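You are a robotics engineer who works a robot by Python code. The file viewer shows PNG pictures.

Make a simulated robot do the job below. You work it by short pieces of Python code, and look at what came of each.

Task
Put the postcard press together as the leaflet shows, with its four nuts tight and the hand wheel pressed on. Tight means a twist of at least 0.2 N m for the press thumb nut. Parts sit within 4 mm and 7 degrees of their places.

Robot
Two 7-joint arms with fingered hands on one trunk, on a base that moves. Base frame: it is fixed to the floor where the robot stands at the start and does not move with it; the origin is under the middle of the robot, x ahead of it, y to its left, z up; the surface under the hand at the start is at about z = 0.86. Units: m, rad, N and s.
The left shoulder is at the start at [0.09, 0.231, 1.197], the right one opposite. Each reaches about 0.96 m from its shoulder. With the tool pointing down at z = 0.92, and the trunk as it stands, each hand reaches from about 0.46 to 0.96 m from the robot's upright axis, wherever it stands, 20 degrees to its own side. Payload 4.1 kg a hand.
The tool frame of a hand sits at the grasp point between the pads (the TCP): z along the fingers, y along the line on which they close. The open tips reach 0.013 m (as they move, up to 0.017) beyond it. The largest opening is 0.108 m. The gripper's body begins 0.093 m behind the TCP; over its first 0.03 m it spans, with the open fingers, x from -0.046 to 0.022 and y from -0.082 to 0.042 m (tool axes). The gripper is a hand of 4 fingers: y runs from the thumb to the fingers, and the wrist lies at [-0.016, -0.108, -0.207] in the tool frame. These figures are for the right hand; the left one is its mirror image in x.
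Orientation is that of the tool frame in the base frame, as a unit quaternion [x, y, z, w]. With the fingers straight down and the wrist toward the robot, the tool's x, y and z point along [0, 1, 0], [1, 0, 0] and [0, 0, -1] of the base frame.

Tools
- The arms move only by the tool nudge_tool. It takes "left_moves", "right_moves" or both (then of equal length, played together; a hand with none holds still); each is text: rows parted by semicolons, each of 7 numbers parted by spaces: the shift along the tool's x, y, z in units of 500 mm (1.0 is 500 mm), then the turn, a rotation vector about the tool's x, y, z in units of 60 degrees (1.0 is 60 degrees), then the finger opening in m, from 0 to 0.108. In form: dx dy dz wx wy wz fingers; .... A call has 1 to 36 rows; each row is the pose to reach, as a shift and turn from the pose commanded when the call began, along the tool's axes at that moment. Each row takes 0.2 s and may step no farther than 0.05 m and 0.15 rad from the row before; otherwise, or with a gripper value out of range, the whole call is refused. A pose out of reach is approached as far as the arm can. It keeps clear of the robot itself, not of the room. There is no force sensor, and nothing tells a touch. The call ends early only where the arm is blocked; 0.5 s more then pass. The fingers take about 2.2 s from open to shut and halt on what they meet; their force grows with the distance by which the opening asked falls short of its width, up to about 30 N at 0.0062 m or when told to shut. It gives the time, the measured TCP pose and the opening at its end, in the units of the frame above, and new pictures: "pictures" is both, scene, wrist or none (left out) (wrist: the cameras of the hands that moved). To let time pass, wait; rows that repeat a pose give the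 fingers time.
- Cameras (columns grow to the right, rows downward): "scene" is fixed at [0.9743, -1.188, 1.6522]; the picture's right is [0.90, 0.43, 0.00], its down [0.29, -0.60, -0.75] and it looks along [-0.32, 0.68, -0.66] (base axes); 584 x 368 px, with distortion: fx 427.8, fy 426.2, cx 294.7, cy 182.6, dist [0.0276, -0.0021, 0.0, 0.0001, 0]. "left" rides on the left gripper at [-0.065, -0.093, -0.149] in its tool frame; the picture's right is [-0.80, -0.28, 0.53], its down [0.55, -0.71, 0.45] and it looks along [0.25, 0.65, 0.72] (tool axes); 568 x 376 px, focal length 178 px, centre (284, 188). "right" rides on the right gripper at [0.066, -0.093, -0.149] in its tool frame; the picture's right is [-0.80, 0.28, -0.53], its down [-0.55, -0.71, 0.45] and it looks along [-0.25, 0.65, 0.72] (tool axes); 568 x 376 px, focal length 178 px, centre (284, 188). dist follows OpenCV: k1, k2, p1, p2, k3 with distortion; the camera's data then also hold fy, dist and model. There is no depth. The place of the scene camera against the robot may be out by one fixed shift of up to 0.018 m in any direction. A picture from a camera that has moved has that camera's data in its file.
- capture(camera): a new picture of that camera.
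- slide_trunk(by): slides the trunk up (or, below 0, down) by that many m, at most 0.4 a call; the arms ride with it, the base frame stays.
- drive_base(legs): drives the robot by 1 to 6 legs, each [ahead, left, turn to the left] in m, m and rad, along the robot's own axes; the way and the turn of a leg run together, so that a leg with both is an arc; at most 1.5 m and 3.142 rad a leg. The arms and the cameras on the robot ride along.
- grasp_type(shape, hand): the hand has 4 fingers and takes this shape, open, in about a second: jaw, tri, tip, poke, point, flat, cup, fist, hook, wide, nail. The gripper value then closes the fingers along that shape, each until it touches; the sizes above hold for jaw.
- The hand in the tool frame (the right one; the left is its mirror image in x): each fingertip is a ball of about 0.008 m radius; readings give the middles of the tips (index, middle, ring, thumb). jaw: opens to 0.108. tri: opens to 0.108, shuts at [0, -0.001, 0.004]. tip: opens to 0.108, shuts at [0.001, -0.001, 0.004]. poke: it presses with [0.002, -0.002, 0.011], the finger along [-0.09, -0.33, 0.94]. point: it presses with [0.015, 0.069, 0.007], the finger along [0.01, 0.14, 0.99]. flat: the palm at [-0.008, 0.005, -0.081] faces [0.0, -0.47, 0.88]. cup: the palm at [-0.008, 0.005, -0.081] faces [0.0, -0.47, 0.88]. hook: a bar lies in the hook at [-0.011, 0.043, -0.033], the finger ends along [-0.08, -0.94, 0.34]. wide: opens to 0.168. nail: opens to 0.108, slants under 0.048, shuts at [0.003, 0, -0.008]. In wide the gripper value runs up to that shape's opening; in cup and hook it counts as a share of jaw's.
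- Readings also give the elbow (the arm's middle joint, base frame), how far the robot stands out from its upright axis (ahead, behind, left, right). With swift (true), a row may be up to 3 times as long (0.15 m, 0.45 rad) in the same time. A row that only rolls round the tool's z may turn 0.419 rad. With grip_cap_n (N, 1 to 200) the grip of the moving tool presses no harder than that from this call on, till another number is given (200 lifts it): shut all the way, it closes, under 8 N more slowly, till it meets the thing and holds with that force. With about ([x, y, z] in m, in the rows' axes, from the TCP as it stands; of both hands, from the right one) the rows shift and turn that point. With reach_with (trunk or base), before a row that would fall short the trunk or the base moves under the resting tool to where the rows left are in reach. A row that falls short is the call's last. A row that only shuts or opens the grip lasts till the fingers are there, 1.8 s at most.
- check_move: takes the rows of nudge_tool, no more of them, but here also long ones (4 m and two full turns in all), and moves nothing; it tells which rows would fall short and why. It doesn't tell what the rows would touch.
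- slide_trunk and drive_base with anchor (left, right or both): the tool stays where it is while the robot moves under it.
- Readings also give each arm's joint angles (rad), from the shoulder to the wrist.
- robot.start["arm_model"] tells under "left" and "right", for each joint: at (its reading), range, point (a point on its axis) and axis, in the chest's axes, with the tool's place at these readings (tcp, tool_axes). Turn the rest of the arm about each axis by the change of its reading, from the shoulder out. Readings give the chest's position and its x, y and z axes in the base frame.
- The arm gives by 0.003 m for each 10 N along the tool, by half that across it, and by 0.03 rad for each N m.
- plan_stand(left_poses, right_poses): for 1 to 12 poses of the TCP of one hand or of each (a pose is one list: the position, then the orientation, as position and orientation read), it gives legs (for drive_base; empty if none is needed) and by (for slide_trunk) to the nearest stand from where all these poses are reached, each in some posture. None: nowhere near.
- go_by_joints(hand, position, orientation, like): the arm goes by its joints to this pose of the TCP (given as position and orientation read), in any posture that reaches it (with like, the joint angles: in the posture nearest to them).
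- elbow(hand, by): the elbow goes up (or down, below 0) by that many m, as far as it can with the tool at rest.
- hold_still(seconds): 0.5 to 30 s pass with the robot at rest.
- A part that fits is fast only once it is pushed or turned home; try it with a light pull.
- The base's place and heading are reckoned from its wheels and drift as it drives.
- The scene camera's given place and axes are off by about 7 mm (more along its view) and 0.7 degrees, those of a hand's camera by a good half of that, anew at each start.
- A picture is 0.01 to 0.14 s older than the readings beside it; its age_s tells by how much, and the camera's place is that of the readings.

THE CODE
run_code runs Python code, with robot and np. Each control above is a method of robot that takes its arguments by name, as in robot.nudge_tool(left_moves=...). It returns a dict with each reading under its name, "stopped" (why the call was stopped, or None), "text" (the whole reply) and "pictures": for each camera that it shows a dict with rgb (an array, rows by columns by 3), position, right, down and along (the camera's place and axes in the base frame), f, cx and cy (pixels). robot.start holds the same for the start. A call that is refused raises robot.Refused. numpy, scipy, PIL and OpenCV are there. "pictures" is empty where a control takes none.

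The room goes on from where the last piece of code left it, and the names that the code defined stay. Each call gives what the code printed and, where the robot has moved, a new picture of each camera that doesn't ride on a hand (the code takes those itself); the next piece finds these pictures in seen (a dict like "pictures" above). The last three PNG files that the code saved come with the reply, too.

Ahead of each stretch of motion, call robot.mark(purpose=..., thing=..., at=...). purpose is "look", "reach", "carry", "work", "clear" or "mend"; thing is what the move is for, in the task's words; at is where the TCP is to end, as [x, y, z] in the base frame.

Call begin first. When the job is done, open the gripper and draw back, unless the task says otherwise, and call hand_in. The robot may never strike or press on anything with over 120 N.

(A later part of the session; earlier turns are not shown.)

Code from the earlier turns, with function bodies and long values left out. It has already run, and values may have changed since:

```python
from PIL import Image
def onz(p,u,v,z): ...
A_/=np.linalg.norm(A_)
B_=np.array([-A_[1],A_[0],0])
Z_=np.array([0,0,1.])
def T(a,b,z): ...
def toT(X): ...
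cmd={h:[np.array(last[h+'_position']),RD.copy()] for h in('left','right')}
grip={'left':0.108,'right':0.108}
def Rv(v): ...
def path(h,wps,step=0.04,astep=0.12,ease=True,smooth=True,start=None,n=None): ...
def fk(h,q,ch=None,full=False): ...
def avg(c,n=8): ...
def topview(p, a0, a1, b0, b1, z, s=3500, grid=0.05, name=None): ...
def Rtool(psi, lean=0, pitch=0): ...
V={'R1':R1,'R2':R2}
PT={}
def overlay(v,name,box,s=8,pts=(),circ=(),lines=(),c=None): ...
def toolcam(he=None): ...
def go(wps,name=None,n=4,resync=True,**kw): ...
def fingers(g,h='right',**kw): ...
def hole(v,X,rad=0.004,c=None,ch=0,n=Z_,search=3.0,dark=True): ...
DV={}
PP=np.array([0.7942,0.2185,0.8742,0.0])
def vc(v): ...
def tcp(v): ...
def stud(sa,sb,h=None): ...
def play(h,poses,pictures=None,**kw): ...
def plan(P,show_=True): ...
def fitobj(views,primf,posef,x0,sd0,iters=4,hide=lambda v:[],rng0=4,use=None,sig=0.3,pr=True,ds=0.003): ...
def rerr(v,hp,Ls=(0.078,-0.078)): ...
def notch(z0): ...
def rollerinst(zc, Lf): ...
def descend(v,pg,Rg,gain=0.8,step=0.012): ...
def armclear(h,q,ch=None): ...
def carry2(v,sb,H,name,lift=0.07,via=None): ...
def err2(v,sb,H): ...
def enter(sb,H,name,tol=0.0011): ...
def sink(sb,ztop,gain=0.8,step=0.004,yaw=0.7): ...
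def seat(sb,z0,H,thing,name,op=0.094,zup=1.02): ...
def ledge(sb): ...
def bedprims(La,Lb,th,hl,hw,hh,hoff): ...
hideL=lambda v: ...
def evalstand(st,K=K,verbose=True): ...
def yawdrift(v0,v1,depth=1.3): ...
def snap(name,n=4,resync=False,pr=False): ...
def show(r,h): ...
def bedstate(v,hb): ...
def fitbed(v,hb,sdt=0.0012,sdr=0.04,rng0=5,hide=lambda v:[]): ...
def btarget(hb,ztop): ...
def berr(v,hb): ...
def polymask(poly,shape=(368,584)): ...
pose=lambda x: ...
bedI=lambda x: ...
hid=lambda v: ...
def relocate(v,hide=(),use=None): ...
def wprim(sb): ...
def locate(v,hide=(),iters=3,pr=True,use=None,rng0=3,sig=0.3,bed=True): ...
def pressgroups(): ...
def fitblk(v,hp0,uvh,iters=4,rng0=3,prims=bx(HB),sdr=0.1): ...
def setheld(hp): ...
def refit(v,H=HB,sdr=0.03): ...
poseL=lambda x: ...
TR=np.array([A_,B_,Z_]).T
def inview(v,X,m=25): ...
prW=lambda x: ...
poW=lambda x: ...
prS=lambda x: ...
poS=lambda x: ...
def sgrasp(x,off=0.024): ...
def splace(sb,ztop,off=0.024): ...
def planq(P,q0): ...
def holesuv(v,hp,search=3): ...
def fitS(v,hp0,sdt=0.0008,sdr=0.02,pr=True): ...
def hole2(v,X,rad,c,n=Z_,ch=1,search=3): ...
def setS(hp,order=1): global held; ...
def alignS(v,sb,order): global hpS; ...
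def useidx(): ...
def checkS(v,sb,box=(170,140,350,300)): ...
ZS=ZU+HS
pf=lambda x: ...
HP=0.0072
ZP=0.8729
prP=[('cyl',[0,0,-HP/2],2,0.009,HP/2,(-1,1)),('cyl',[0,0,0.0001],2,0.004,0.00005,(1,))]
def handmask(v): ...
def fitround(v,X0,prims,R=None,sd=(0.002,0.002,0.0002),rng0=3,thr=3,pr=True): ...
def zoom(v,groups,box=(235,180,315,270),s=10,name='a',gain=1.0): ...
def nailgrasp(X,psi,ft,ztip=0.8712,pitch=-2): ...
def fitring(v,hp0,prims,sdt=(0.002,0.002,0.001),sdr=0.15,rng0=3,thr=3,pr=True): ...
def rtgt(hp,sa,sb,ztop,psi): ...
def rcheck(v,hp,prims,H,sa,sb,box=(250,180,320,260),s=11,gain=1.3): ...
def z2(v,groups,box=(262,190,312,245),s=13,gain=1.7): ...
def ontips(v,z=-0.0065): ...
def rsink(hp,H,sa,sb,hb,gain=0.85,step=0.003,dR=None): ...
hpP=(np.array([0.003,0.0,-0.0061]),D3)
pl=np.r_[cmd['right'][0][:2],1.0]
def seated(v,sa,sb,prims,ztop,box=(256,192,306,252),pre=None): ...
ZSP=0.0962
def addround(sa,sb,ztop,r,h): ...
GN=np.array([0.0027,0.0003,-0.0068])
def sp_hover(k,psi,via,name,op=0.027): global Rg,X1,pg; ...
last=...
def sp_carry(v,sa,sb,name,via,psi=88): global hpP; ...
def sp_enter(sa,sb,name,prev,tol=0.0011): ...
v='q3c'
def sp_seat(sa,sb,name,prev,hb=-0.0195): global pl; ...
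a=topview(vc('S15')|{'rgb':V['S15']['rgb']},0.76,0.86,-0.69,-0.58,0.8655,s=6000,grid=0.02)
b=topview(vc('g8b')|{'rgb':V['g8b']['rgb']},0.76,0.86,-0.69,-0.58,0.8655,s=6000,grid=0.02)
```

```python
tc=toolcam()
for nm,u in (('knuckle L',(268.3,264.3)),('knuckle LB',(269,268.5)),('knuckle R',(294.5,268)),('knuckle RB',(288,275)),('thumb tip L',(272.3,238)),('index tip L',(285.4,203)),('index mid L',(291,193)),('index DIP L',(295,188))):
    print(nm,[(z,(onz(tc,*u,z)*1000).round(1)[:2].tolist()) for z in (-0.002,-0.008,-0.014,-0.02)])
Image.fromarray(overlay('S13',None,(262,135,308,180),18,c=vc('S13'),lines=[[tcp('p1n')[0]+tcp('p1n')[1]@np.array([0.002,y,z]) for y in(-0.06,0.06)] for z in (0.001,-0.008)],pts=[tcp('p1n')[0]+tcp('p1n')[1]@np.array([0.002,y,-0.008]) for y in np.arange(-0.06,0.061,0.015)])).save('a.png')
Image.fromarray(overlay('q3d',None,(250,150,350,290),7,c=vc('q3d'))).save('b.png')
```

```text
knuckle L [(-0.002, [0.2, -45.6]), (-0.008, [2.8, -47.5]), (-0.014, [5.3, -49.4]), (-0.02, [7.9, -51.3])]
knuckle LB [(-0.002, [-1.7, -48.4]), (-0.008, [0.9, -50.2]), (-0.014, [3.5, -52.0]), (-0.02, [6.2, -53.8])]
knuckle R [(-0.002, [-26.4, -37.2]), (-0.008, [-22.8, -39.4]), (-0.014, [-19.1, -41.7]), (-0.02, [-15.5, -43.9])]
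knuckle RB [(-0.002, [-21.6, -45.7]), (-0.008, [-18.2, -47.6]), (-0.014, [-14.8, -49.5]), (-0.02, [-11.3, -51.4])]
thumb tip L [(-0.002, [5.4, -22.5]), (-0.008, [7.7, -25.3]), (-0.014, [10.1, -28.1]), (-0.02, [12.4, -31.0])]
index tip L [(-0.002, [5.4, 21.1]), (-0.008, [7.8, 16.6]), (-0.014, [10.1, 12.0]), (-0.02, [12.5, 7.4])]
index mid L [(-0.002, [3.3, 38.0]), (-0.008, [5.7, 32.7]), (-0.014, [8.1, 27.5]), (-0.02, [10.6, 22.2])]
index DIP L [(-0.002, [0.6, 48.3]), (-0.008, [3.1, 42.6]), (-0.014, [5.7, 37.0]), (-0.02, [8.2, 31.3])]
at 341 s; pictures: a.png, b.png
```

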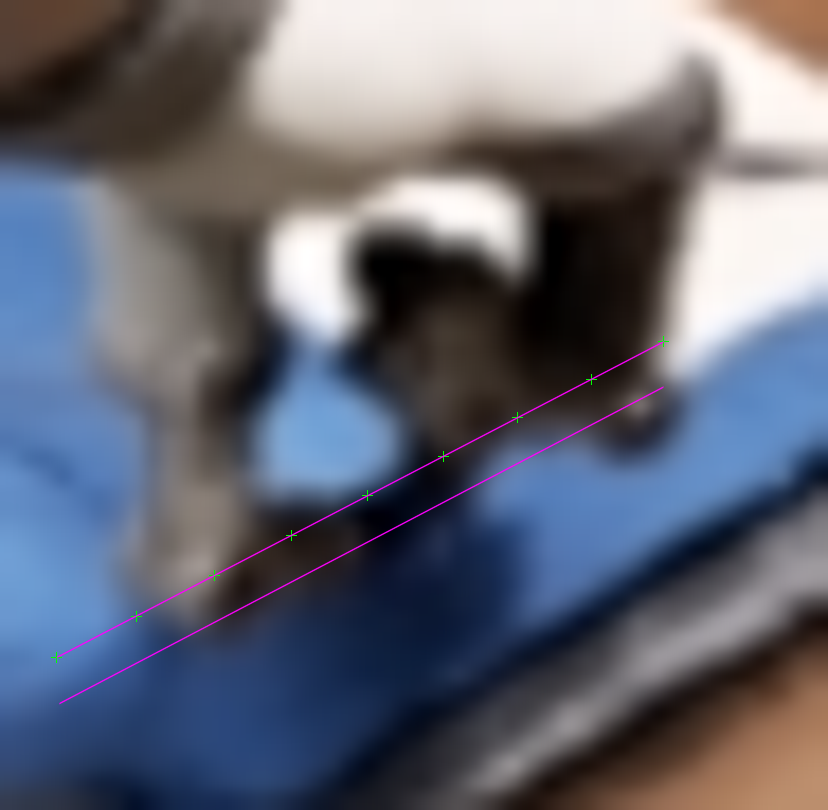

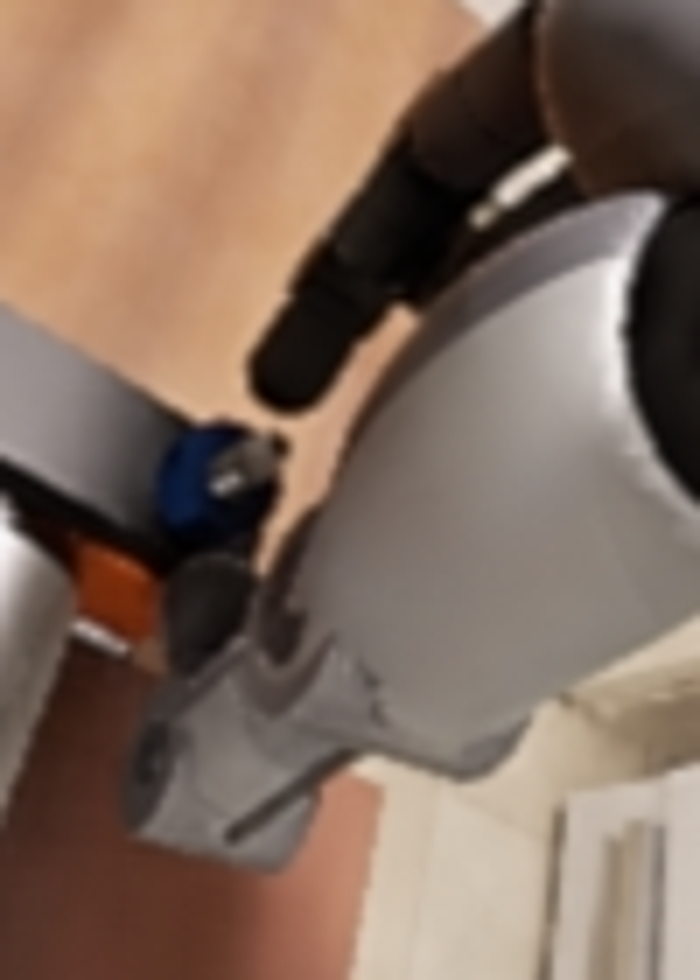

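```python
for k,psi,via in (('P2',70,[(T(0.80,0.12,1.01),Rtool(88,0,0)),(T(0.62,-0.22,0.955),Rtool(78,0,0))]),('P4',45,[(T(0.80,0.12,1.01),Rtool(88,0,0)),(T(0.80,-0.4,0.955),Rtool(60,0,0))])):
    Rg=Rtool(psi,0,0);pg=np.r_[PT[k][:2],ZP]-Rg@GN
    P=path('right',[(pl,)]+via+[(pg+0.04*Z_,Rg),(pg,Rg)]);Q=plan(P)
```

```text
rows 23 err 0.0 end q [-0.97  0.62  0.93  2.26  1.67 -1.35 -0.91] min margin [0.15 1.03 1.54 0.18 1.11 0.62 2.09] j6 -1.38 -1.2 j2max 1.32 elbow end [ 0.14 -0.48  1.06] min elbow z 1.055 leaf 0.106
rows 28 err 0.05 end q [-0.17  1.33  0.75  0.47  1.58 -1.45 -1.4 ] min margin [0.7  1.12 1.82 0.43 1.11 0.5  1.6 ] j6 -1.51 -1.24 j2max 1.4 elbow end [ 0.48 -0.44  1.14] min elbow z 1.099 leaf 0.106
at 341 s; pictures: none, as the robot has not moved
```

```python
sp_hover('P2',70,[(T(0.80,0.12,1.01),Rtool(88,0,0)),(T(0.62,-0.22,0.955),Rtool(78,0,0))],'p2h')
p,R=tcp('p2h');v='p2h'
pegs=[T(0.522,b,0.877) for b in (-0.307,-0.349,-0.391,-0.433)]
Image.fromarray(overlay(v,None,(220,160,340,300),7,c=vc(v),circ=[(q,0.0025,Z_) for q in pegs]+[(q+0.017*Z_,0.0025,Z_) for q in pegs])).save('b.png')
```

```text
rows 22 err 0.0 end q [-0.98  0.64  0.97  2.28  1.7  -1.36 -0.89] min margin [0.16 1.04 1.55 0.18 1.12 0.62 2.11] j6 -1.38 -1.21 j2max 1.32 elbow end [ 0.14 -0.49  1.06] min elbow z 1.063 leaf 0.106
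right t 345.7 T [ 0.5025 -0.3539  0.8871] w 0.0263 elbow [ 0.14 -0.48  1.03] q [-0.91  0.57  1.02  2.31  1.67 -1.48 -0.86]  
 moved mm [3.48 0.94 0.03] 62 0.27
in tool [-5.673   1.2572 11.2163] [[0.0013, 0.021, -0.0058], [-0.0091, -0.0034, -0.0507], [-0.0276, -0.0077, -0.0606], [0.0001, -0.0217, -0.0073]]
at 346 s; pictures: scene, a.png, b.png
```

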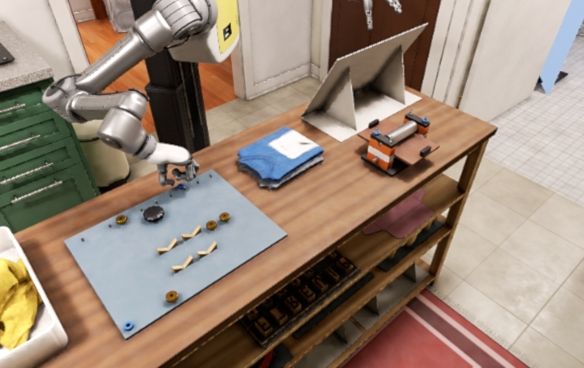

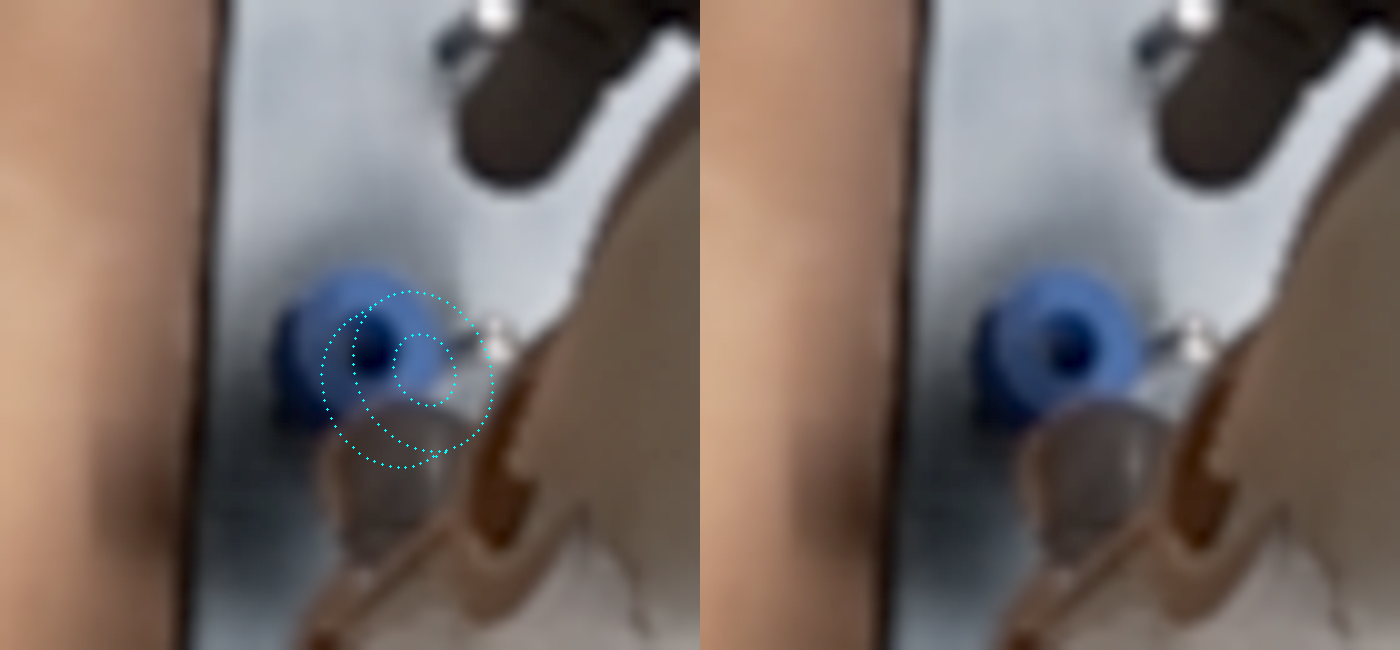

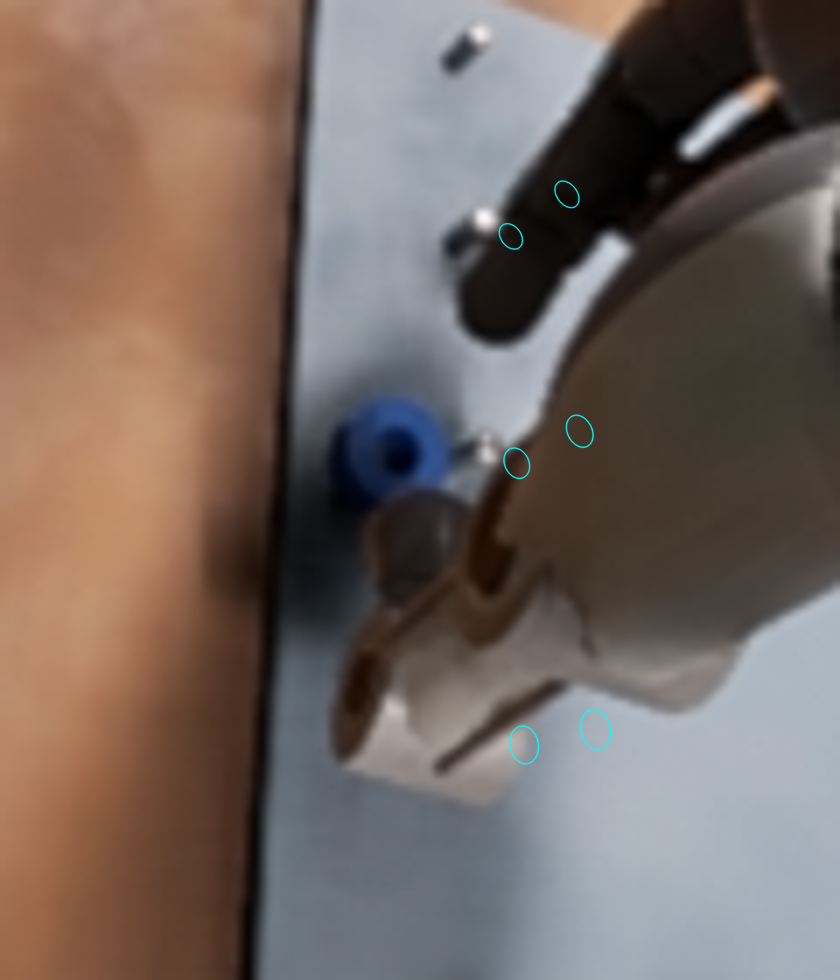

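```python
def findP(v,X0,dv=None):
    """sets the view's shift so that the spacer, which hasn't moved, is seen at X0"""
    DV[v]=T(0.002,-0.002,-0.0005) if dv is None else dv.copy()
    u,s=hole(v,X0,0.004,c=vc(v),ch=2,search=7);X=fitround(v,onz(vc(v),*u,X0[2]),prP,rng0=2,thr=2)
    DV[v]=DV[v]+(X0-X)*[1,1,0];p,R=tcp(v);print('shift',toT(DV[v])*1000,'in tool',R.T@(X0-p)*1000,'TCP',toT(p))
    z2(v,[(prP,(X0,TR),(0,255,255))],box=(240,190,310,255),s=10,gain=1.4)
X1=np.r_[PT['P2'][:2],ZP];findP('p2h',X1)
v='p2h';Image.fromarray(overlay(v,None,(220,160,340,300),7,c=vc(v),circ=[(q,0.0025,Z_) for q in pegs]+[(q+0.018*Z_,0.0025,Z_) for q in pegs])).save('b.png')
```

```text
moved mm [ 0.25  0.27 -0.01] 88 0.09
shift [ 3.5694 -2.1768 -0.5   ] in tool [ 1.3732  0.0119 10.7609] TCP [ 0.5073 -0.3525  0.8837]
at 346 s; pictures: a.png, b.png
```

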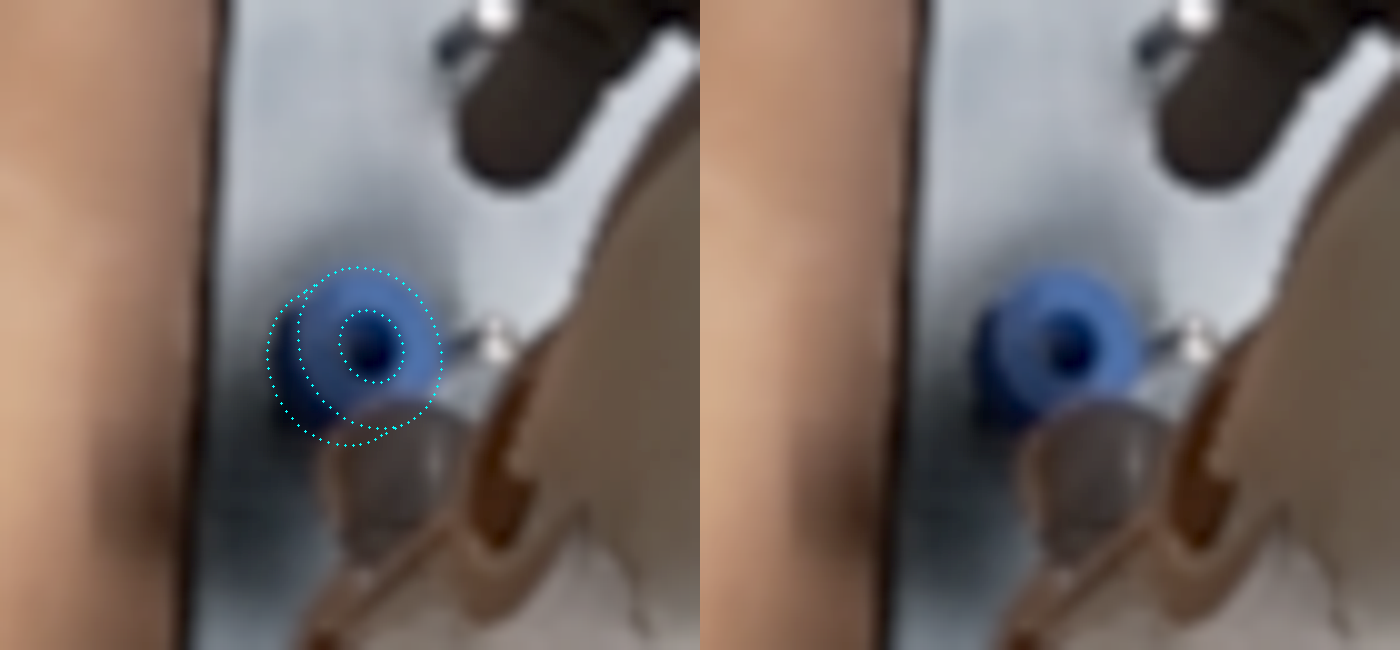

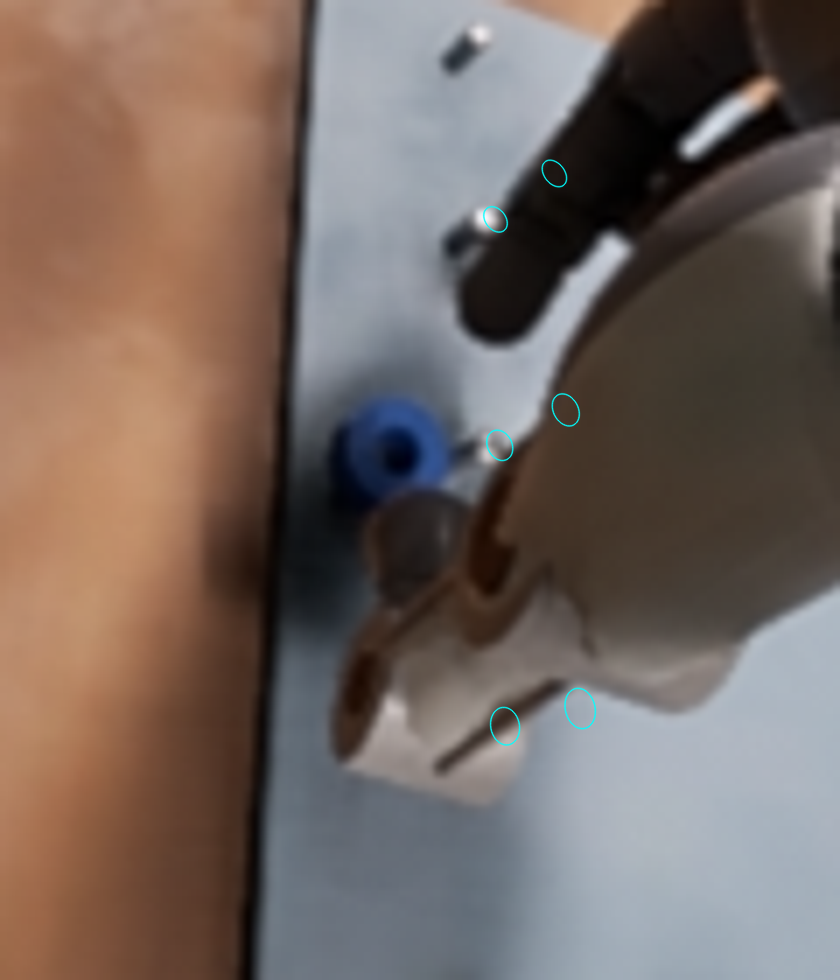

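```python
GN=np.array([0.0032,0.0003,-0.0068])
def sp_down(v,name):
    global pg
    pg=X1-Rg@GN;pg[2]=0.8655
    p,R=tcp(v);cmd['right'][0]=0.1*cmd['right'][0]+0.9*p;p0=cmd['right'][0]
    play('right',[(np.r_[pg[:2],z],Rg,grip['right']) for z in np.linspace(p0[2],pg[2],5)[1:]]);snap(name);DV[name]=DV[v].copy()
    print(toT(tcp(name)[0]),last['right_fingertips']);return ontips(name)
h=sp_down('p2h','p2a')
```

```text
right t 346.9 T [ 0.5045 -0.3556  0.8682] w 0.0269 elbow [ 0.14 -0.47  1.02] q [-0.89  0.56  0.98  2.29  1.64 -1.47 -0.89]  
[ 0.5086 -0.3542  0.8663] [[0.0027, 0.0208, -0.0084], [-0.0091, -0.0034, -0.0507], [-0.0276, -0.0077, -0.0606], [0.0001, -0.0217, -0.0073]]
 spacer in tool mm [ 2.98  1.09 -6.5 ]
at 347 s; pictures: scene, a.png
```

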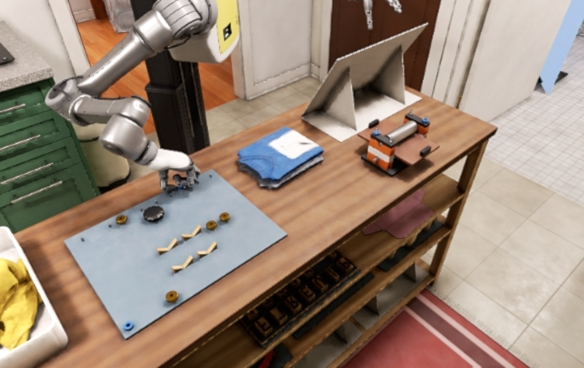

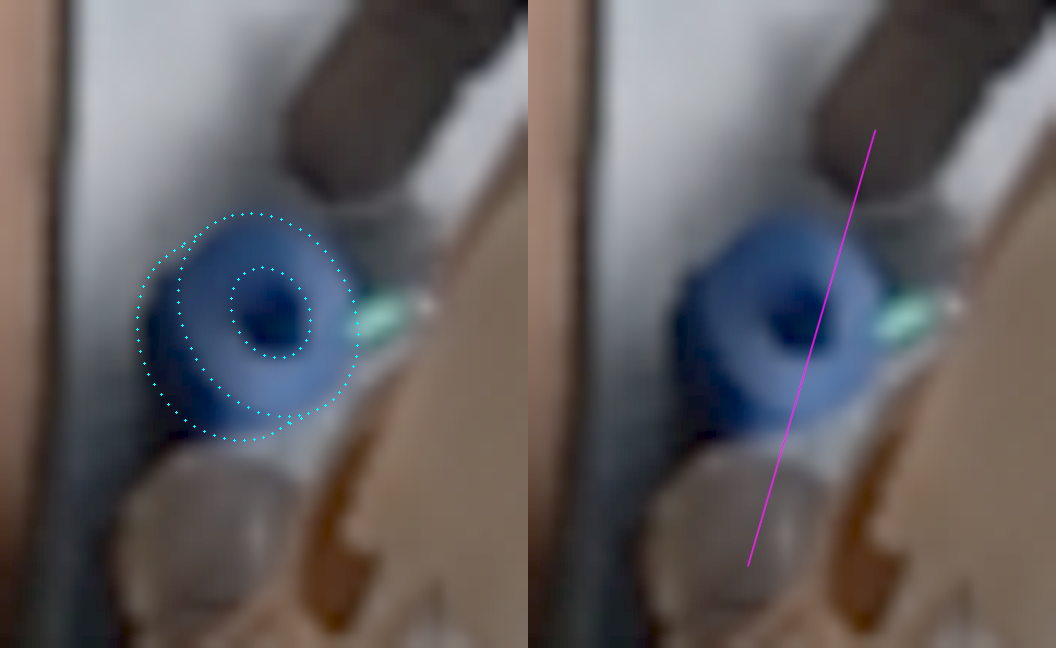

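```python
def sp_grip(name,sa,sb):
    p1,R0_=cmd['right']
    play('right',[(p1,R0_,0.0)],grip_cap_n=2.5);print(last['right_fingertips']);snap(name+'b');ims=[name+'b'];DV[name+'b']=DV[name+'a'].copy()
    ft=np.array(last['right_fingertips'])
    if ft[0,1]-ft[3,1]<0.033:
        robot.mark(purpose='carry',thing='blue spacer',at=np.r_[stud(sa,sb)[:2],PP[2]+ZS].tolist())
        play('right',[(p1+z*Z_,R0_,0.0) for z in (0.006,0.013,0.019)],grip_cap_n=1.5);print(last['right_fingertips']);snap(name+'c');ims.append(name+'c');DV[name+'c']=DV[name+'a'].copy()
    Image.fromarray(np.hstack([zoom(v,[],gain=1.6,name=None,s=14,box=(264,196,304,242)) for v in ims])).save('a.png')
sp_grip('p2',-1,1)
```

```text
right t 347.6 T [ 0.5059 -0.3551  0.8697] w 0.0128 elbow [ 0.14 -0.47  1.02] q [-0.89  0.56  0.98  2.29  1.64 -1.47 -0.89]  
[[0.0016, 0.017, -0.0071], [-0.0091, -0.0034, -0.0507], [-0.0276, -0.0077, -0.0606], [0.0012, -0.014, -0.0069]]
right t 348.7 T [ 0.5037 -0.3539  0.8857] w 0.0024 elbow [ 0.14 -0.47  1.03] q [-0.91  0.58  1.02  2.31  1.67 -1.48 -0.86]  
[[0.0031, 0.0114, -0.0071], [-0.0097, -0.0053, -0.0513], [-0.0276, -0.0077, -0.0606], [0.0021, -0.0072, -0.0082]]
at 349 s; pictures: scene, a.png
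```

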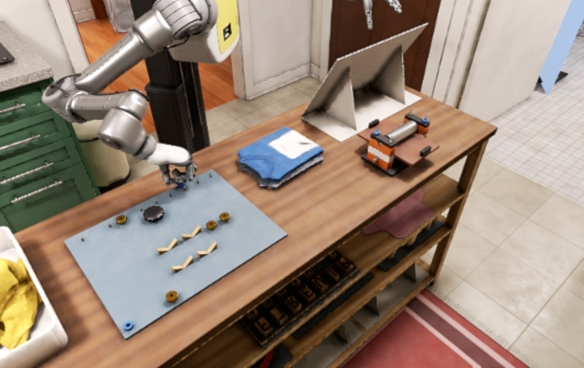

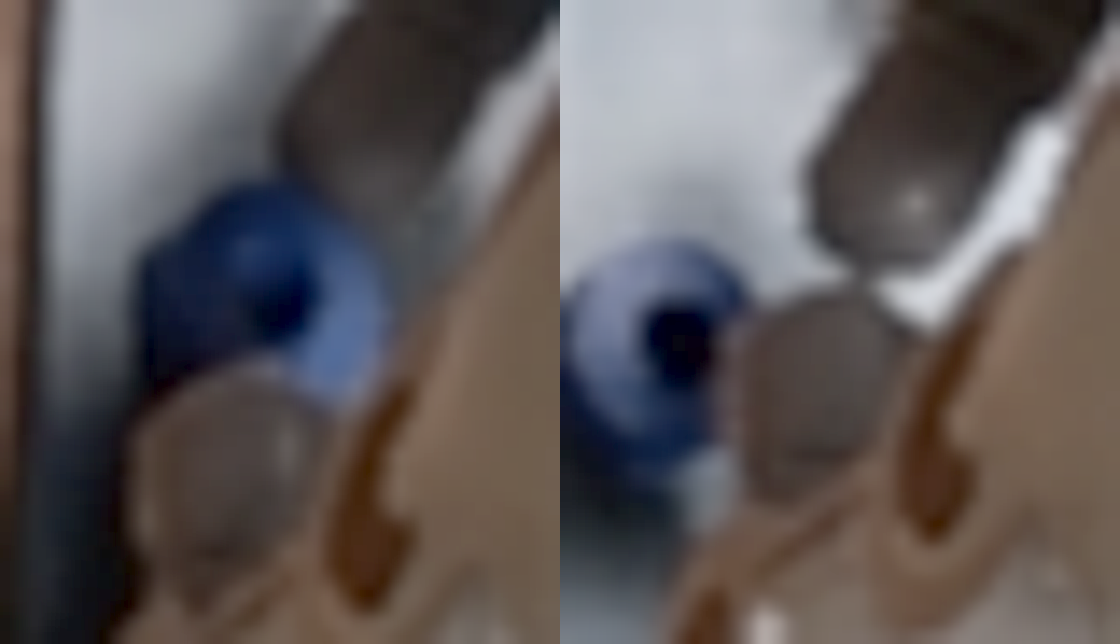

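```python
robot.mark(purpose='mend',thing='blue spacer',at=pg.tolist())
v='p2c';u,s=hole(v,X1,0.004,c=vc(v),ch=2,search=5);X1=fitround(v,onz(vc(v),*u,ZP),prP,rng0=2,thr=2);print(toT(X1))
pg=X1-Rg@GN;pg[2]=0.8652;p,R=tcp(v);cmd['right'][0]=0.1*cmd['right'][0]+0.9*p;p0=cmd['right'][0]
play('right',[(np.r_[pg[:2],z],Rg,0.027) for z in (p0[2]-0.001,p0[2]-0.003,p0[2]-0.007,0.872,0.868,pg[2])]);snap('p2d');DV['p2d']=DV[v].copy()
print(toT(tcp('p2d')[0]),last['right_fingertips']);h=ontips('p2d')
```

```text
moved mm [-0.29  0.01 -0.01] 87 0.18
[ 0.5026 -0.3488  0.8729]
right t 350.4 T [ 0.5008 -0.3517  0.8704] w 0.0264 elbow [ 0.14 -0.47  1.02] q [-0.9   0.55  0.98  2.3   1.63 -1.46 -0.89]  
[ 0.5054 -0.3517  0.8655] [[0.0021, 0.0197, -0.0082], [-0.0097, -0.0053, -0.0513], [-0.0276, -0.0077, -0.0606], [0.0003, -0.0223, -0.0089]]
 spacer in tool mm [ 4.25  0.67 -6.5 ]
at 350 s; pictures: scene, a.png
```

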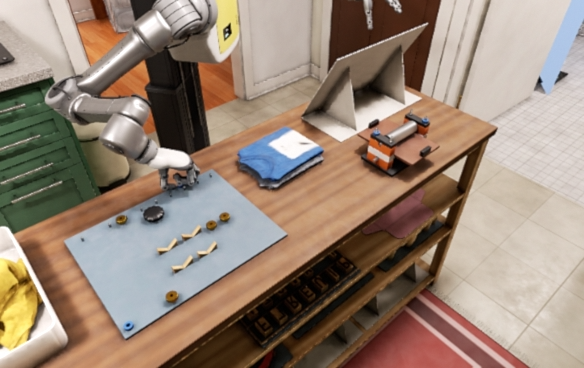

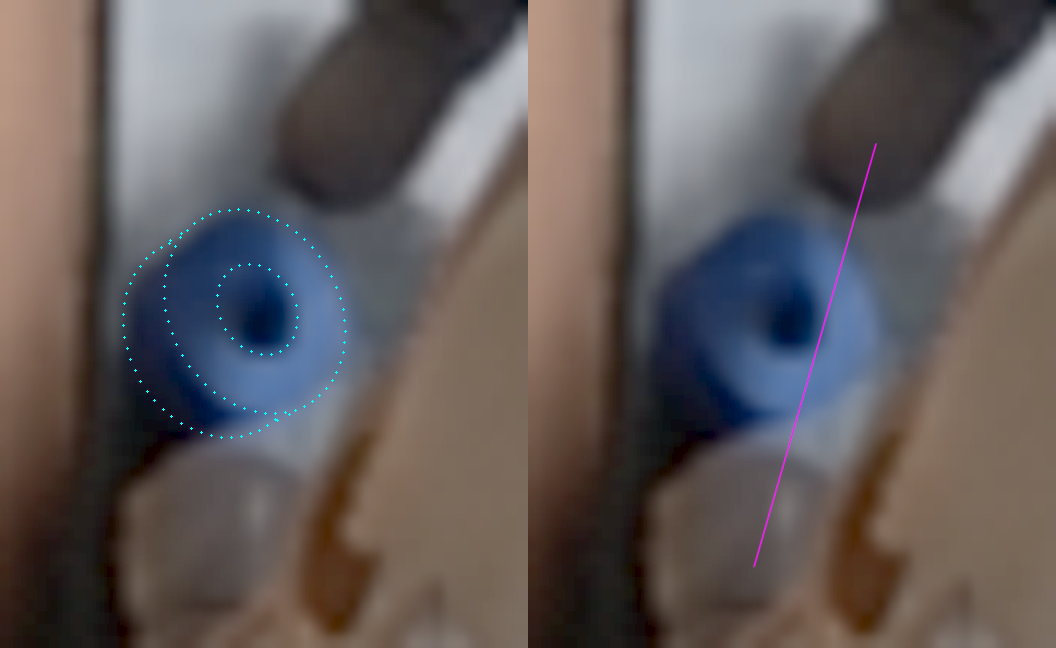

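```python
p0,R0_=cmd['right'];p1=p0-0.001*Z_+R0_@np.array([0.0005,0,0])
play('right',[(p1,R0_,0.027),(p1,R0_,0.0),(p1,R0_,0.0),(p1,R0_,0.0),(p1,R0_,0.0)],grip_cap_n=3);print(last['right_fingertips']);snap('p2e');DV['p2e']=DV['p2d'].copy();print(toT(tcp('p2e')[0]))
Image.fromarray(np.hstack([zoom(v,[],gain=1.6,name=None,s=12,box=(264,196,304,242)) for v in ('p3b','p2b','p2e')])).save('a.png')
```

```text
right t 352.5 T [ 0.5013 -0.3505  0.8689] w 0.0 elbow [ 0.14 -0.47  1.02] q [-0.9   0.55  0.98  2.3   1.63 -1.46 -0.89]  
[[0.0019, 0.0085, -0.0082], [-0.0103, -0.0043, -0.0522], [-0.0276, -0.0077, -0.0606], [0.0029, -0.0055, -0.0093]]
[ 0.5057 -0.3508  0.8673]
at 352 s; pictures: scene, a.png
```

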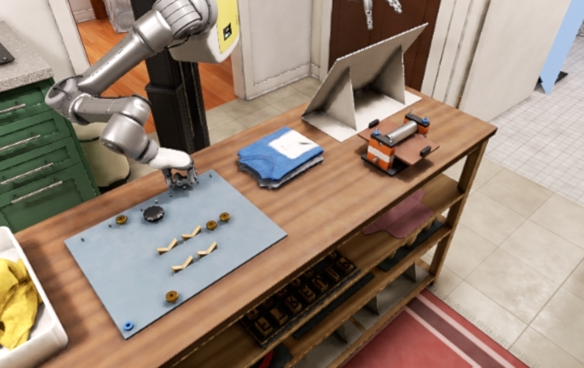

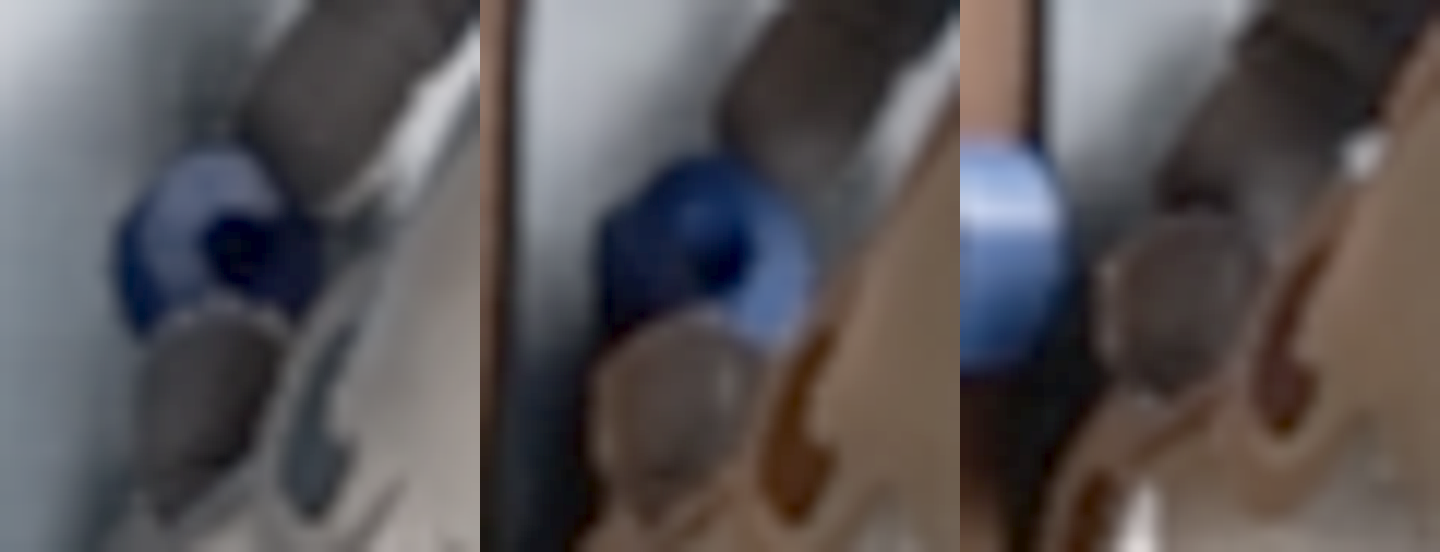

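```python
snap('p2f',n=6);DV['p2f']=DV['p2e'].copy();V['S16']=avg('scene',8)
zoom('p2f',[],gain=1.3,name='a',s=10,box=(225,180,325,270))
Image.fromarray(overlay('S16',None,(155,160,215,205),16,c=vc('S16'))).save('b.png')
```

```text
at 352 s; pictures: a.png, b.png
```

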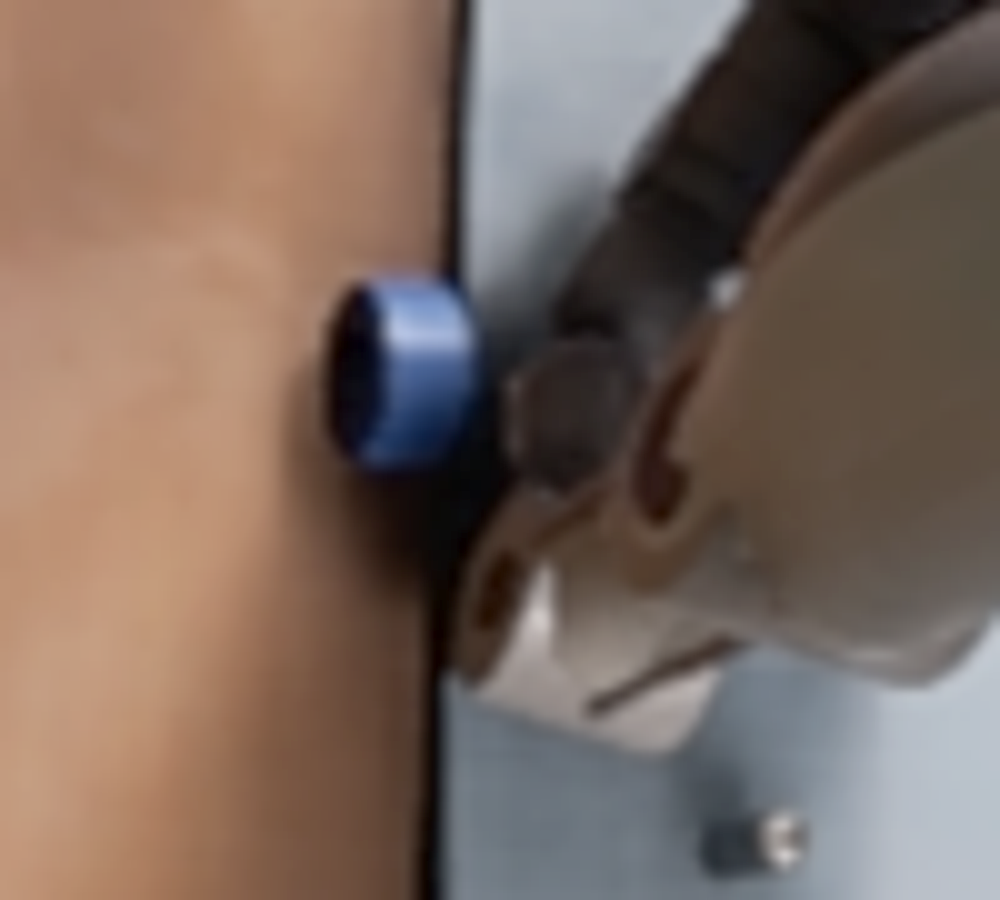

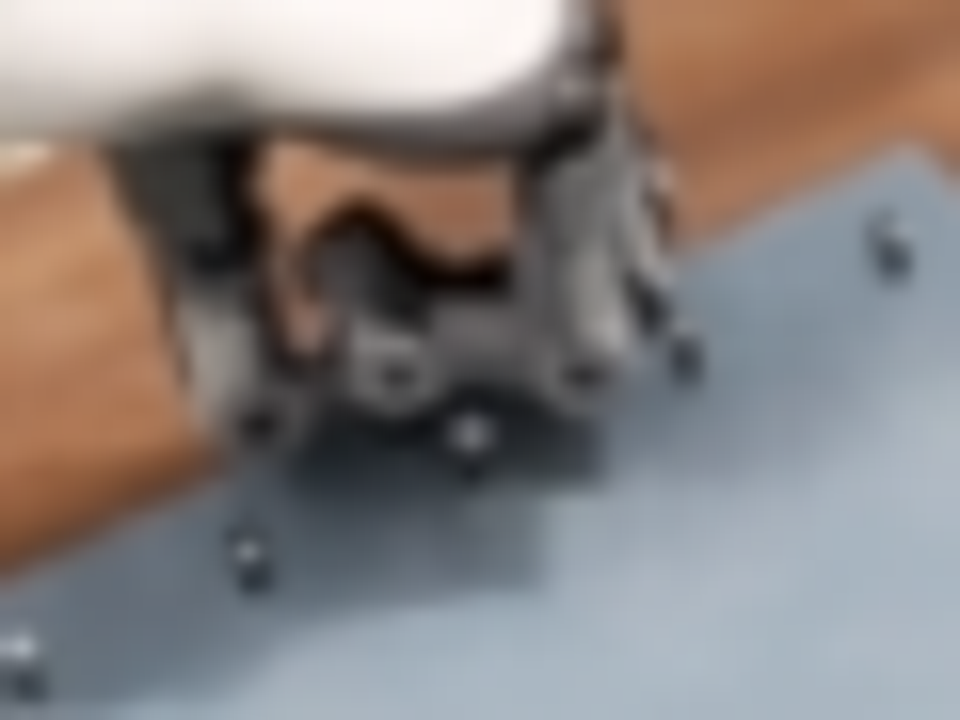

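```python
prR=[('cyl',[0,0,0],2,0.009,0.004,(-1,1))]
def stpose(x):  # centre a,b,z ; yaw and tilt of the axis (0,0: along -a, level)
    return T(*x[:3]),TR@Rv([0,0,x[3]])@Rv([0,-np.pi/2+x[4],0])
v='p2f';X0=toT(onz(vc(v),264.5,217,0.870));print(X0)
xs=fitobj([v],lambda x:prR,stpose,np.r_[X0,0,0],np.array([0.003,0.003,0.0007,0.3,0.3]),rng0=3,ds=0.0015,iters=6);print(xs)
z2(v,[(prR,stpose(xs),(0,255,255))],box=(245,198,290,238),s=15,gain=1.2)
print(toT(PT['mNL']))
for L1 in (-30,-45):
    Rg=Rtool(90,L1,0);pg=stpose(xs)[0]-Rg@[0.001,0,0.004];p0,R0_=cmd['right']
    P=path('right',[(p0+0.05*Z_,),(pg+0.05*Z_,Rg),(pg,Rg)]);Q=plan(P)
    Rt=Rtool(0,L1+90,0);pt=stud(1,-1)-Rt@[0.001,0,0.004]
    P2=path('right',[(pg+0.05*Z_+0.02*A_,Rg),(T(0.70,-0.25,0.99),Rtool(50,L1+35,0)),(pt+0.03*Z_-0.05*B_,Rt),(pt-0.015*Z_,Rt)],start=(pg,Rg));planq(P2,Q[-1])
```

```text
[ 0.4831 -0.3512  0.87  ]
sd [ 0.33  0.41  0.68 29.96 19.15] {'p2f': (90, 0.2)}
[ 0.4823 -0.3515  0.8699  0.1592 -0.0756]
[ 0.4906 -0.2436  0.8643]
rows 10 err 0.0 end q [-0.9   0.27  1.09  2.41  1.65 -1.43 -1.6 ] min margin [0.21 0.67 1.38 0.05 1.12 0.52 1.4 ] j6 -1.49 -1.43 j2max 0.61 elbow end [ 0.06 -0.4   0.98] min elbow z 0.985 leaf 0.457
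rows 23 err 0.0 end q [ 0.23  0.5   0.11  1.94  0.59 -1.01  1.23] min margin [0.25 0.71 1.39 0.07 1.14 0.58 1.45] elbow end [ 0.46 -0.21  0.89] z 0.89 1.06 leaf 0.136
rows 12 err 0.0 end q [-0.88  0.09  1.14  2.42  1.68 -1.34 -1.9 ] min margin [0.22 0.49 1.35 0.02 1.12 0.52 1.1 ] j6 -1.49 -1.34 j2max 0.61 elbow end [ 0.03 -0.35  0.96] min elbow z 0.96 leaf 0.452
rows 23 err 0.0117 end q [ 0.35  0.44  0.13  1.95  0.44 -1.33  1.1 ] min margin [0.27 0.53 1.36 0.   1.15 0.46 1.16] elbow end [ 0.48 -0.16  0.9 ] z 0.9 1.0 leaf 0.115
at 352 s; pictures: a.png
```

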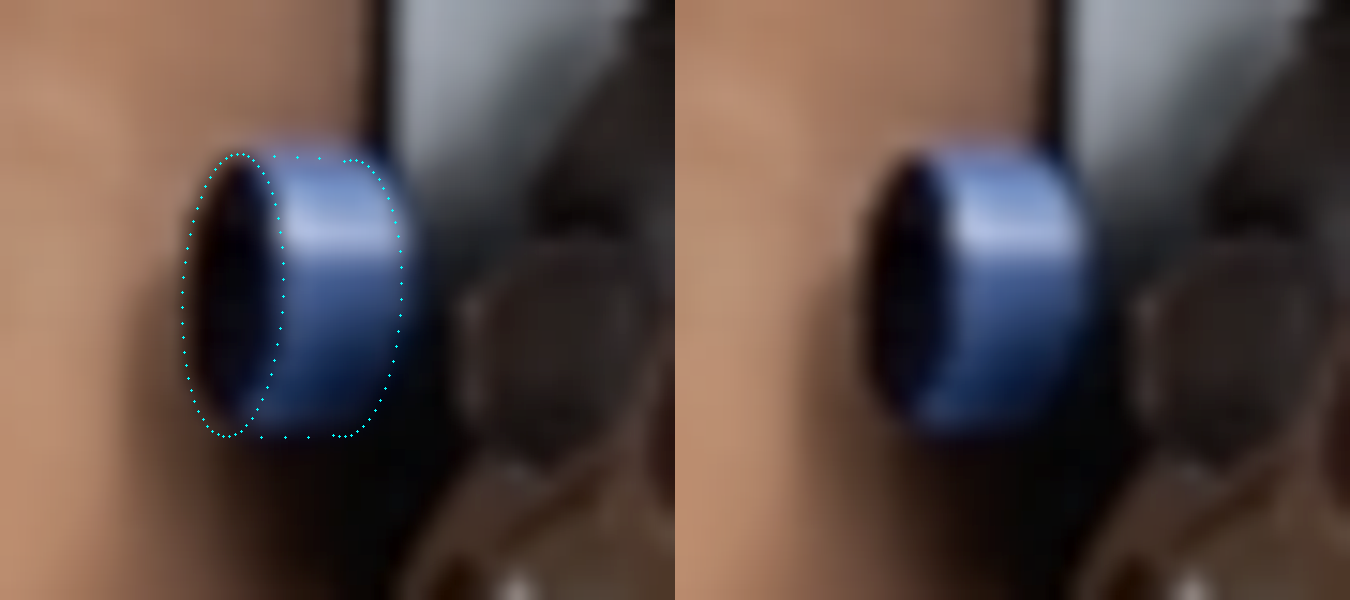

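```python
cS_=stpose(xs)[0]
def lowest(p,R,q):
    P_,R_,pts,ax=fk('right',q,None,True)
    return 'wrist',toT(pts[5]).round(3),'cam',toT(p+R@[0.066,-0.093,-0.149]).round(3),'ring',toT(p+R@[-0.038,0.024,-0.042]).round(3)
for L1,psi2,L2 in ((30,90,-60),(30,75,-60),(30,110,-60),(-20,0,70),(-30,20,60)):
    Rg=Rtool(99,L1,0);pg=cS_-Rg@[0.001,0,0.004];p0,R0_=cmd['right'];print('--',L1,psi2,L2)
    P=path('right',[(p0+0.05*Z_,),(pg+0.05*Z_,Rg),(pg,Rg)]);Q=plan(P);print(lowest(pg,Rg,Q[-1]))
    Rt=Rtool(psi2,L2,0);pt=stud(1,-1)-Rt@[0.001,0,0.004]
    P2=path('right',[(pg+0.05*Z_+0.02*A_,Rg),(T(0.68,-0.2,1.0),Rtool((99+psi2)/2,(L1+L2)/2,0)),(pt+0.03*Z_-0.04*B_,Rt),(pt-0.015*Z_,Rt)],start=(pg,Rg));Q2=planq(P2,Q[-1]);print(lowest(pt-0.015*Z_,Rt,Q2[-1]))
```

```text
-- 30 90 -60
rows 11 err 0.0 end q [-0.78  0.97  0.72  1.95  2.01 -1.84 -0.99] min margin [0.23 0.98 1.5  0.19 0.78 0.14 2.01] j6 -1.86 -1.47 j2max 1.0 elbow end [ 0.28 -0.51  1.08] min elbow z 1.029 leaf 0.452
('wrist', array([ 0.618, -0.44 ,  1.044]), 'cam', array([ 0.517, -0.44 ,  1.035]), 'ring', array([ 0.535, -0.319,  0.89 ]))
rows 20 err 0.0 end q [ 0.3   0.72 -0.33  2.04  0.16 -1.01 -0.53] min margin [0.37 1.12 1.68 0.17 0.75 0.13 2.03] elbow end [ 0.51 -0.24  0.94] z 0.94 1.11 leaf 0.07
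('wrist', array([0.644, 0.033, 1.086]), 'cam', array([0.653, 0.049, 0.986]), 'ring', array([0.798, 0.166, 1.023]))
-- 30 75 -60
rows 11 err 0.0 end q [-0.78  0.97  0.72  1.95  2.01 -1.84 -0.99] min margin [0.23 0.98 1.5  0.19 0.78 0.14 2.01] j6 -1.86 -1.47 j2max 1.0 elbow end [ 0.28 -0.51  1.08] min elbow z 1.029 leaf 0.452
('wrist', array([ 0.618, -0.44 ,  1.044]), 'cam', array([ 0.517, -0.44 ,  1.035]), 'ring', array([ 0.535, -0.319,  0.89 ]))
rows 20 err 0.0 end q [ 0.42  0.76 -0.53  1.98 -0.09 -1.22 -0.16] min margin [0.37 1.16 1.67 0.12 0.75 0.13 2.04] elbow end [ 0.54 -0.22  0.96] z 0.96 1.11 leaf 0.02
('wrist', array([0.622, 0.082, 1.086]), 'cam', array([0.635, 0.094, 0.986]), 'ring', array([0.805, 0.17 , 1.023]))
-- 30 110 -60
rows 11 err 0.0 end q [-0.78  0.97  0.72  1.95  2.01 -1.84 -0.99] min margin [0.23 0.98 1.5  0.19 0.78 0.14 2.01] j6 -1.86 -1.47 j2max 1.0 elbow end [ 0.28 -0.51  1.08] min elbow z 1.029 leaf 0.452
('wrist', array([ 0.618, -0.44 ,  1.044]), 'cam', array([ 0.517, -0.44 ,  1.035]), 'ring', array([ 0.535, -0.319,  0.89 ]))
rows 20 err 0.0 end q [ 0.25  0.76 -0.13  2.04  0.73 -0.88 -1.07] min margin [0.37 1.16 1.7  0.26 0.75 0.13 1.93] elbow end [ 0.5  -0.27  0.95] z 0.95 1.11 leaf 0.126
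('wrist', array([ 0.692, -0.02 ,  1.086]), 'cam', array([ 0.695, -0.002,  0.986]), 'ring', array([0.791, 0.157, 1.023]))
-- -20 0 70
rows 10 err 0.0 end q [-0.9   0.45  1.05  2.33  1.74 -1.56 -1.55] min margin [0.21 0.85 1.41 0.14 1.01 0.44 1.45] j6 -1.57 -1.47 j2max 0.62 elbow end [ 0.11 -0.45  1.01] min elbow z 1.009 leaf 0.457
('wrist', array([ 0.444, -0.467,  1.074]), 'cam', array([ 0.385, -0.461,  0.991]), 'ring', array([ 0.499, -0.325,  0.926]))
rows 24 err 0.0 end q [ 0.15  0.59  0.02  1.91  0.65 -0.72  1.37] min margin [0.25 0.89 1.42 0.18 1.02 0.44 1.49] elbow end [ 0.45 -0.25  0.9 ] z 0.9 1.1 leaf 0.153
('wrist', array([ 0.71 , -0.063,  1.022]), 'cam', array([0.725, 0.02 , 1.079]), 'ring', array([0.842, 0.085, 0.945]))
-- -30 20 60
rows 11 err 0.0 end q [-0.89  0.33  1.1   2.35  1.74 -1.51 -1.72] min margin [0.22 0.73 1.37 0.11 1.03 0.49 1.28] j6 -1.52 -1.47 j2max 0.61 elbow end [ 0.08 -0.42  0.99] min elbow z 0.99 leaf 0.457
('wrist', array([ 0.41 , -0.473,  1.061]), 'cam', array([ 0.366, -0.464,  0.97 ]), 'ring', array([ 0.489, -0.326,  0.929]))
rows 22 err 0.0 end q [ 0.27  0.9  -0.09  1.77  1.27 -0.76  0.92] min margin [0.26 0.77 1.38 0.13 1.03 0.49 1.33] elbow end [ 0.53 -0.3   0.99] z 0.99 1.1 leaf 0.183
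('wrist', array([ 0.782, -0.075,  1.056]), 'cam', array([0.765, 0.016, 1.099]), 'ring', array([0.861, 0.094, 0.955]))
at 352 s; pictures: none, as the robot has not moved
```

```python
Rg=Rtool(93,-30,0);GT=np.array([0.0003,0.0005,0.005]);pg=cS_+0.0005*Z_-Rg@GT
robot.mark(purpose='mend',thing='blue spacer',at=pg.tolist())
p0,R0_=cmd['right']
go([(p0+0.025*Z_,),(pg+0.045*Z_,Rg)])
last=robot.grasp_type(shape='tip',hand='right');grip['right']=0.108
play('right',[(pg+z*Z_,Rg,0.026) for z in np.linspace(0.043,0.02,9)]);snap('p2g');v='p2g';print(last['right_fingertips'])
DV[v]=DV['p2f'].copy();p,R=tcp(v);print(toT(p),toT(cmd['right'][0]))
f_=np.array(last['right_fingertips'])
zoom(v,[(prR,stpose(xs),(0,255,255))],gain=1.2,name='a',s=10,box=(230,180,330,270))
Image.fromarray(V[v]['rgb']).resize((1136,752),Image.LANCZOS).save('b.png')
```

```text
right t 355.0 T [ 0.4749 -0.3533  0.9232] w 0.0 elbow [ 0.07 -0.42  1.  ] q [-0.92  0.31  1.24  2.46  1.8  -1.52 -1.55]  
right t 358.3 T [ 0.4754 -0.3532  0.8968] w 0.0258 elbow [ 0.07 -0.4   0.99] q [-0.9   0.28  1.18  2.43  1.74 -1.51 -1.6 ]  
[[0.0006, 0.0191, 0.0034], [-0.0084, -0.0039, -0.0515], [-0.0271, -0.0082, -0.0614], [-0.0013, -0.0213, 0.0028]]
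[ 0.4803 -0.3532  0.8939] [ 0.4801 -0.3521  0.8949]
at 358 s; pictures: scene, a.png, b.png
```

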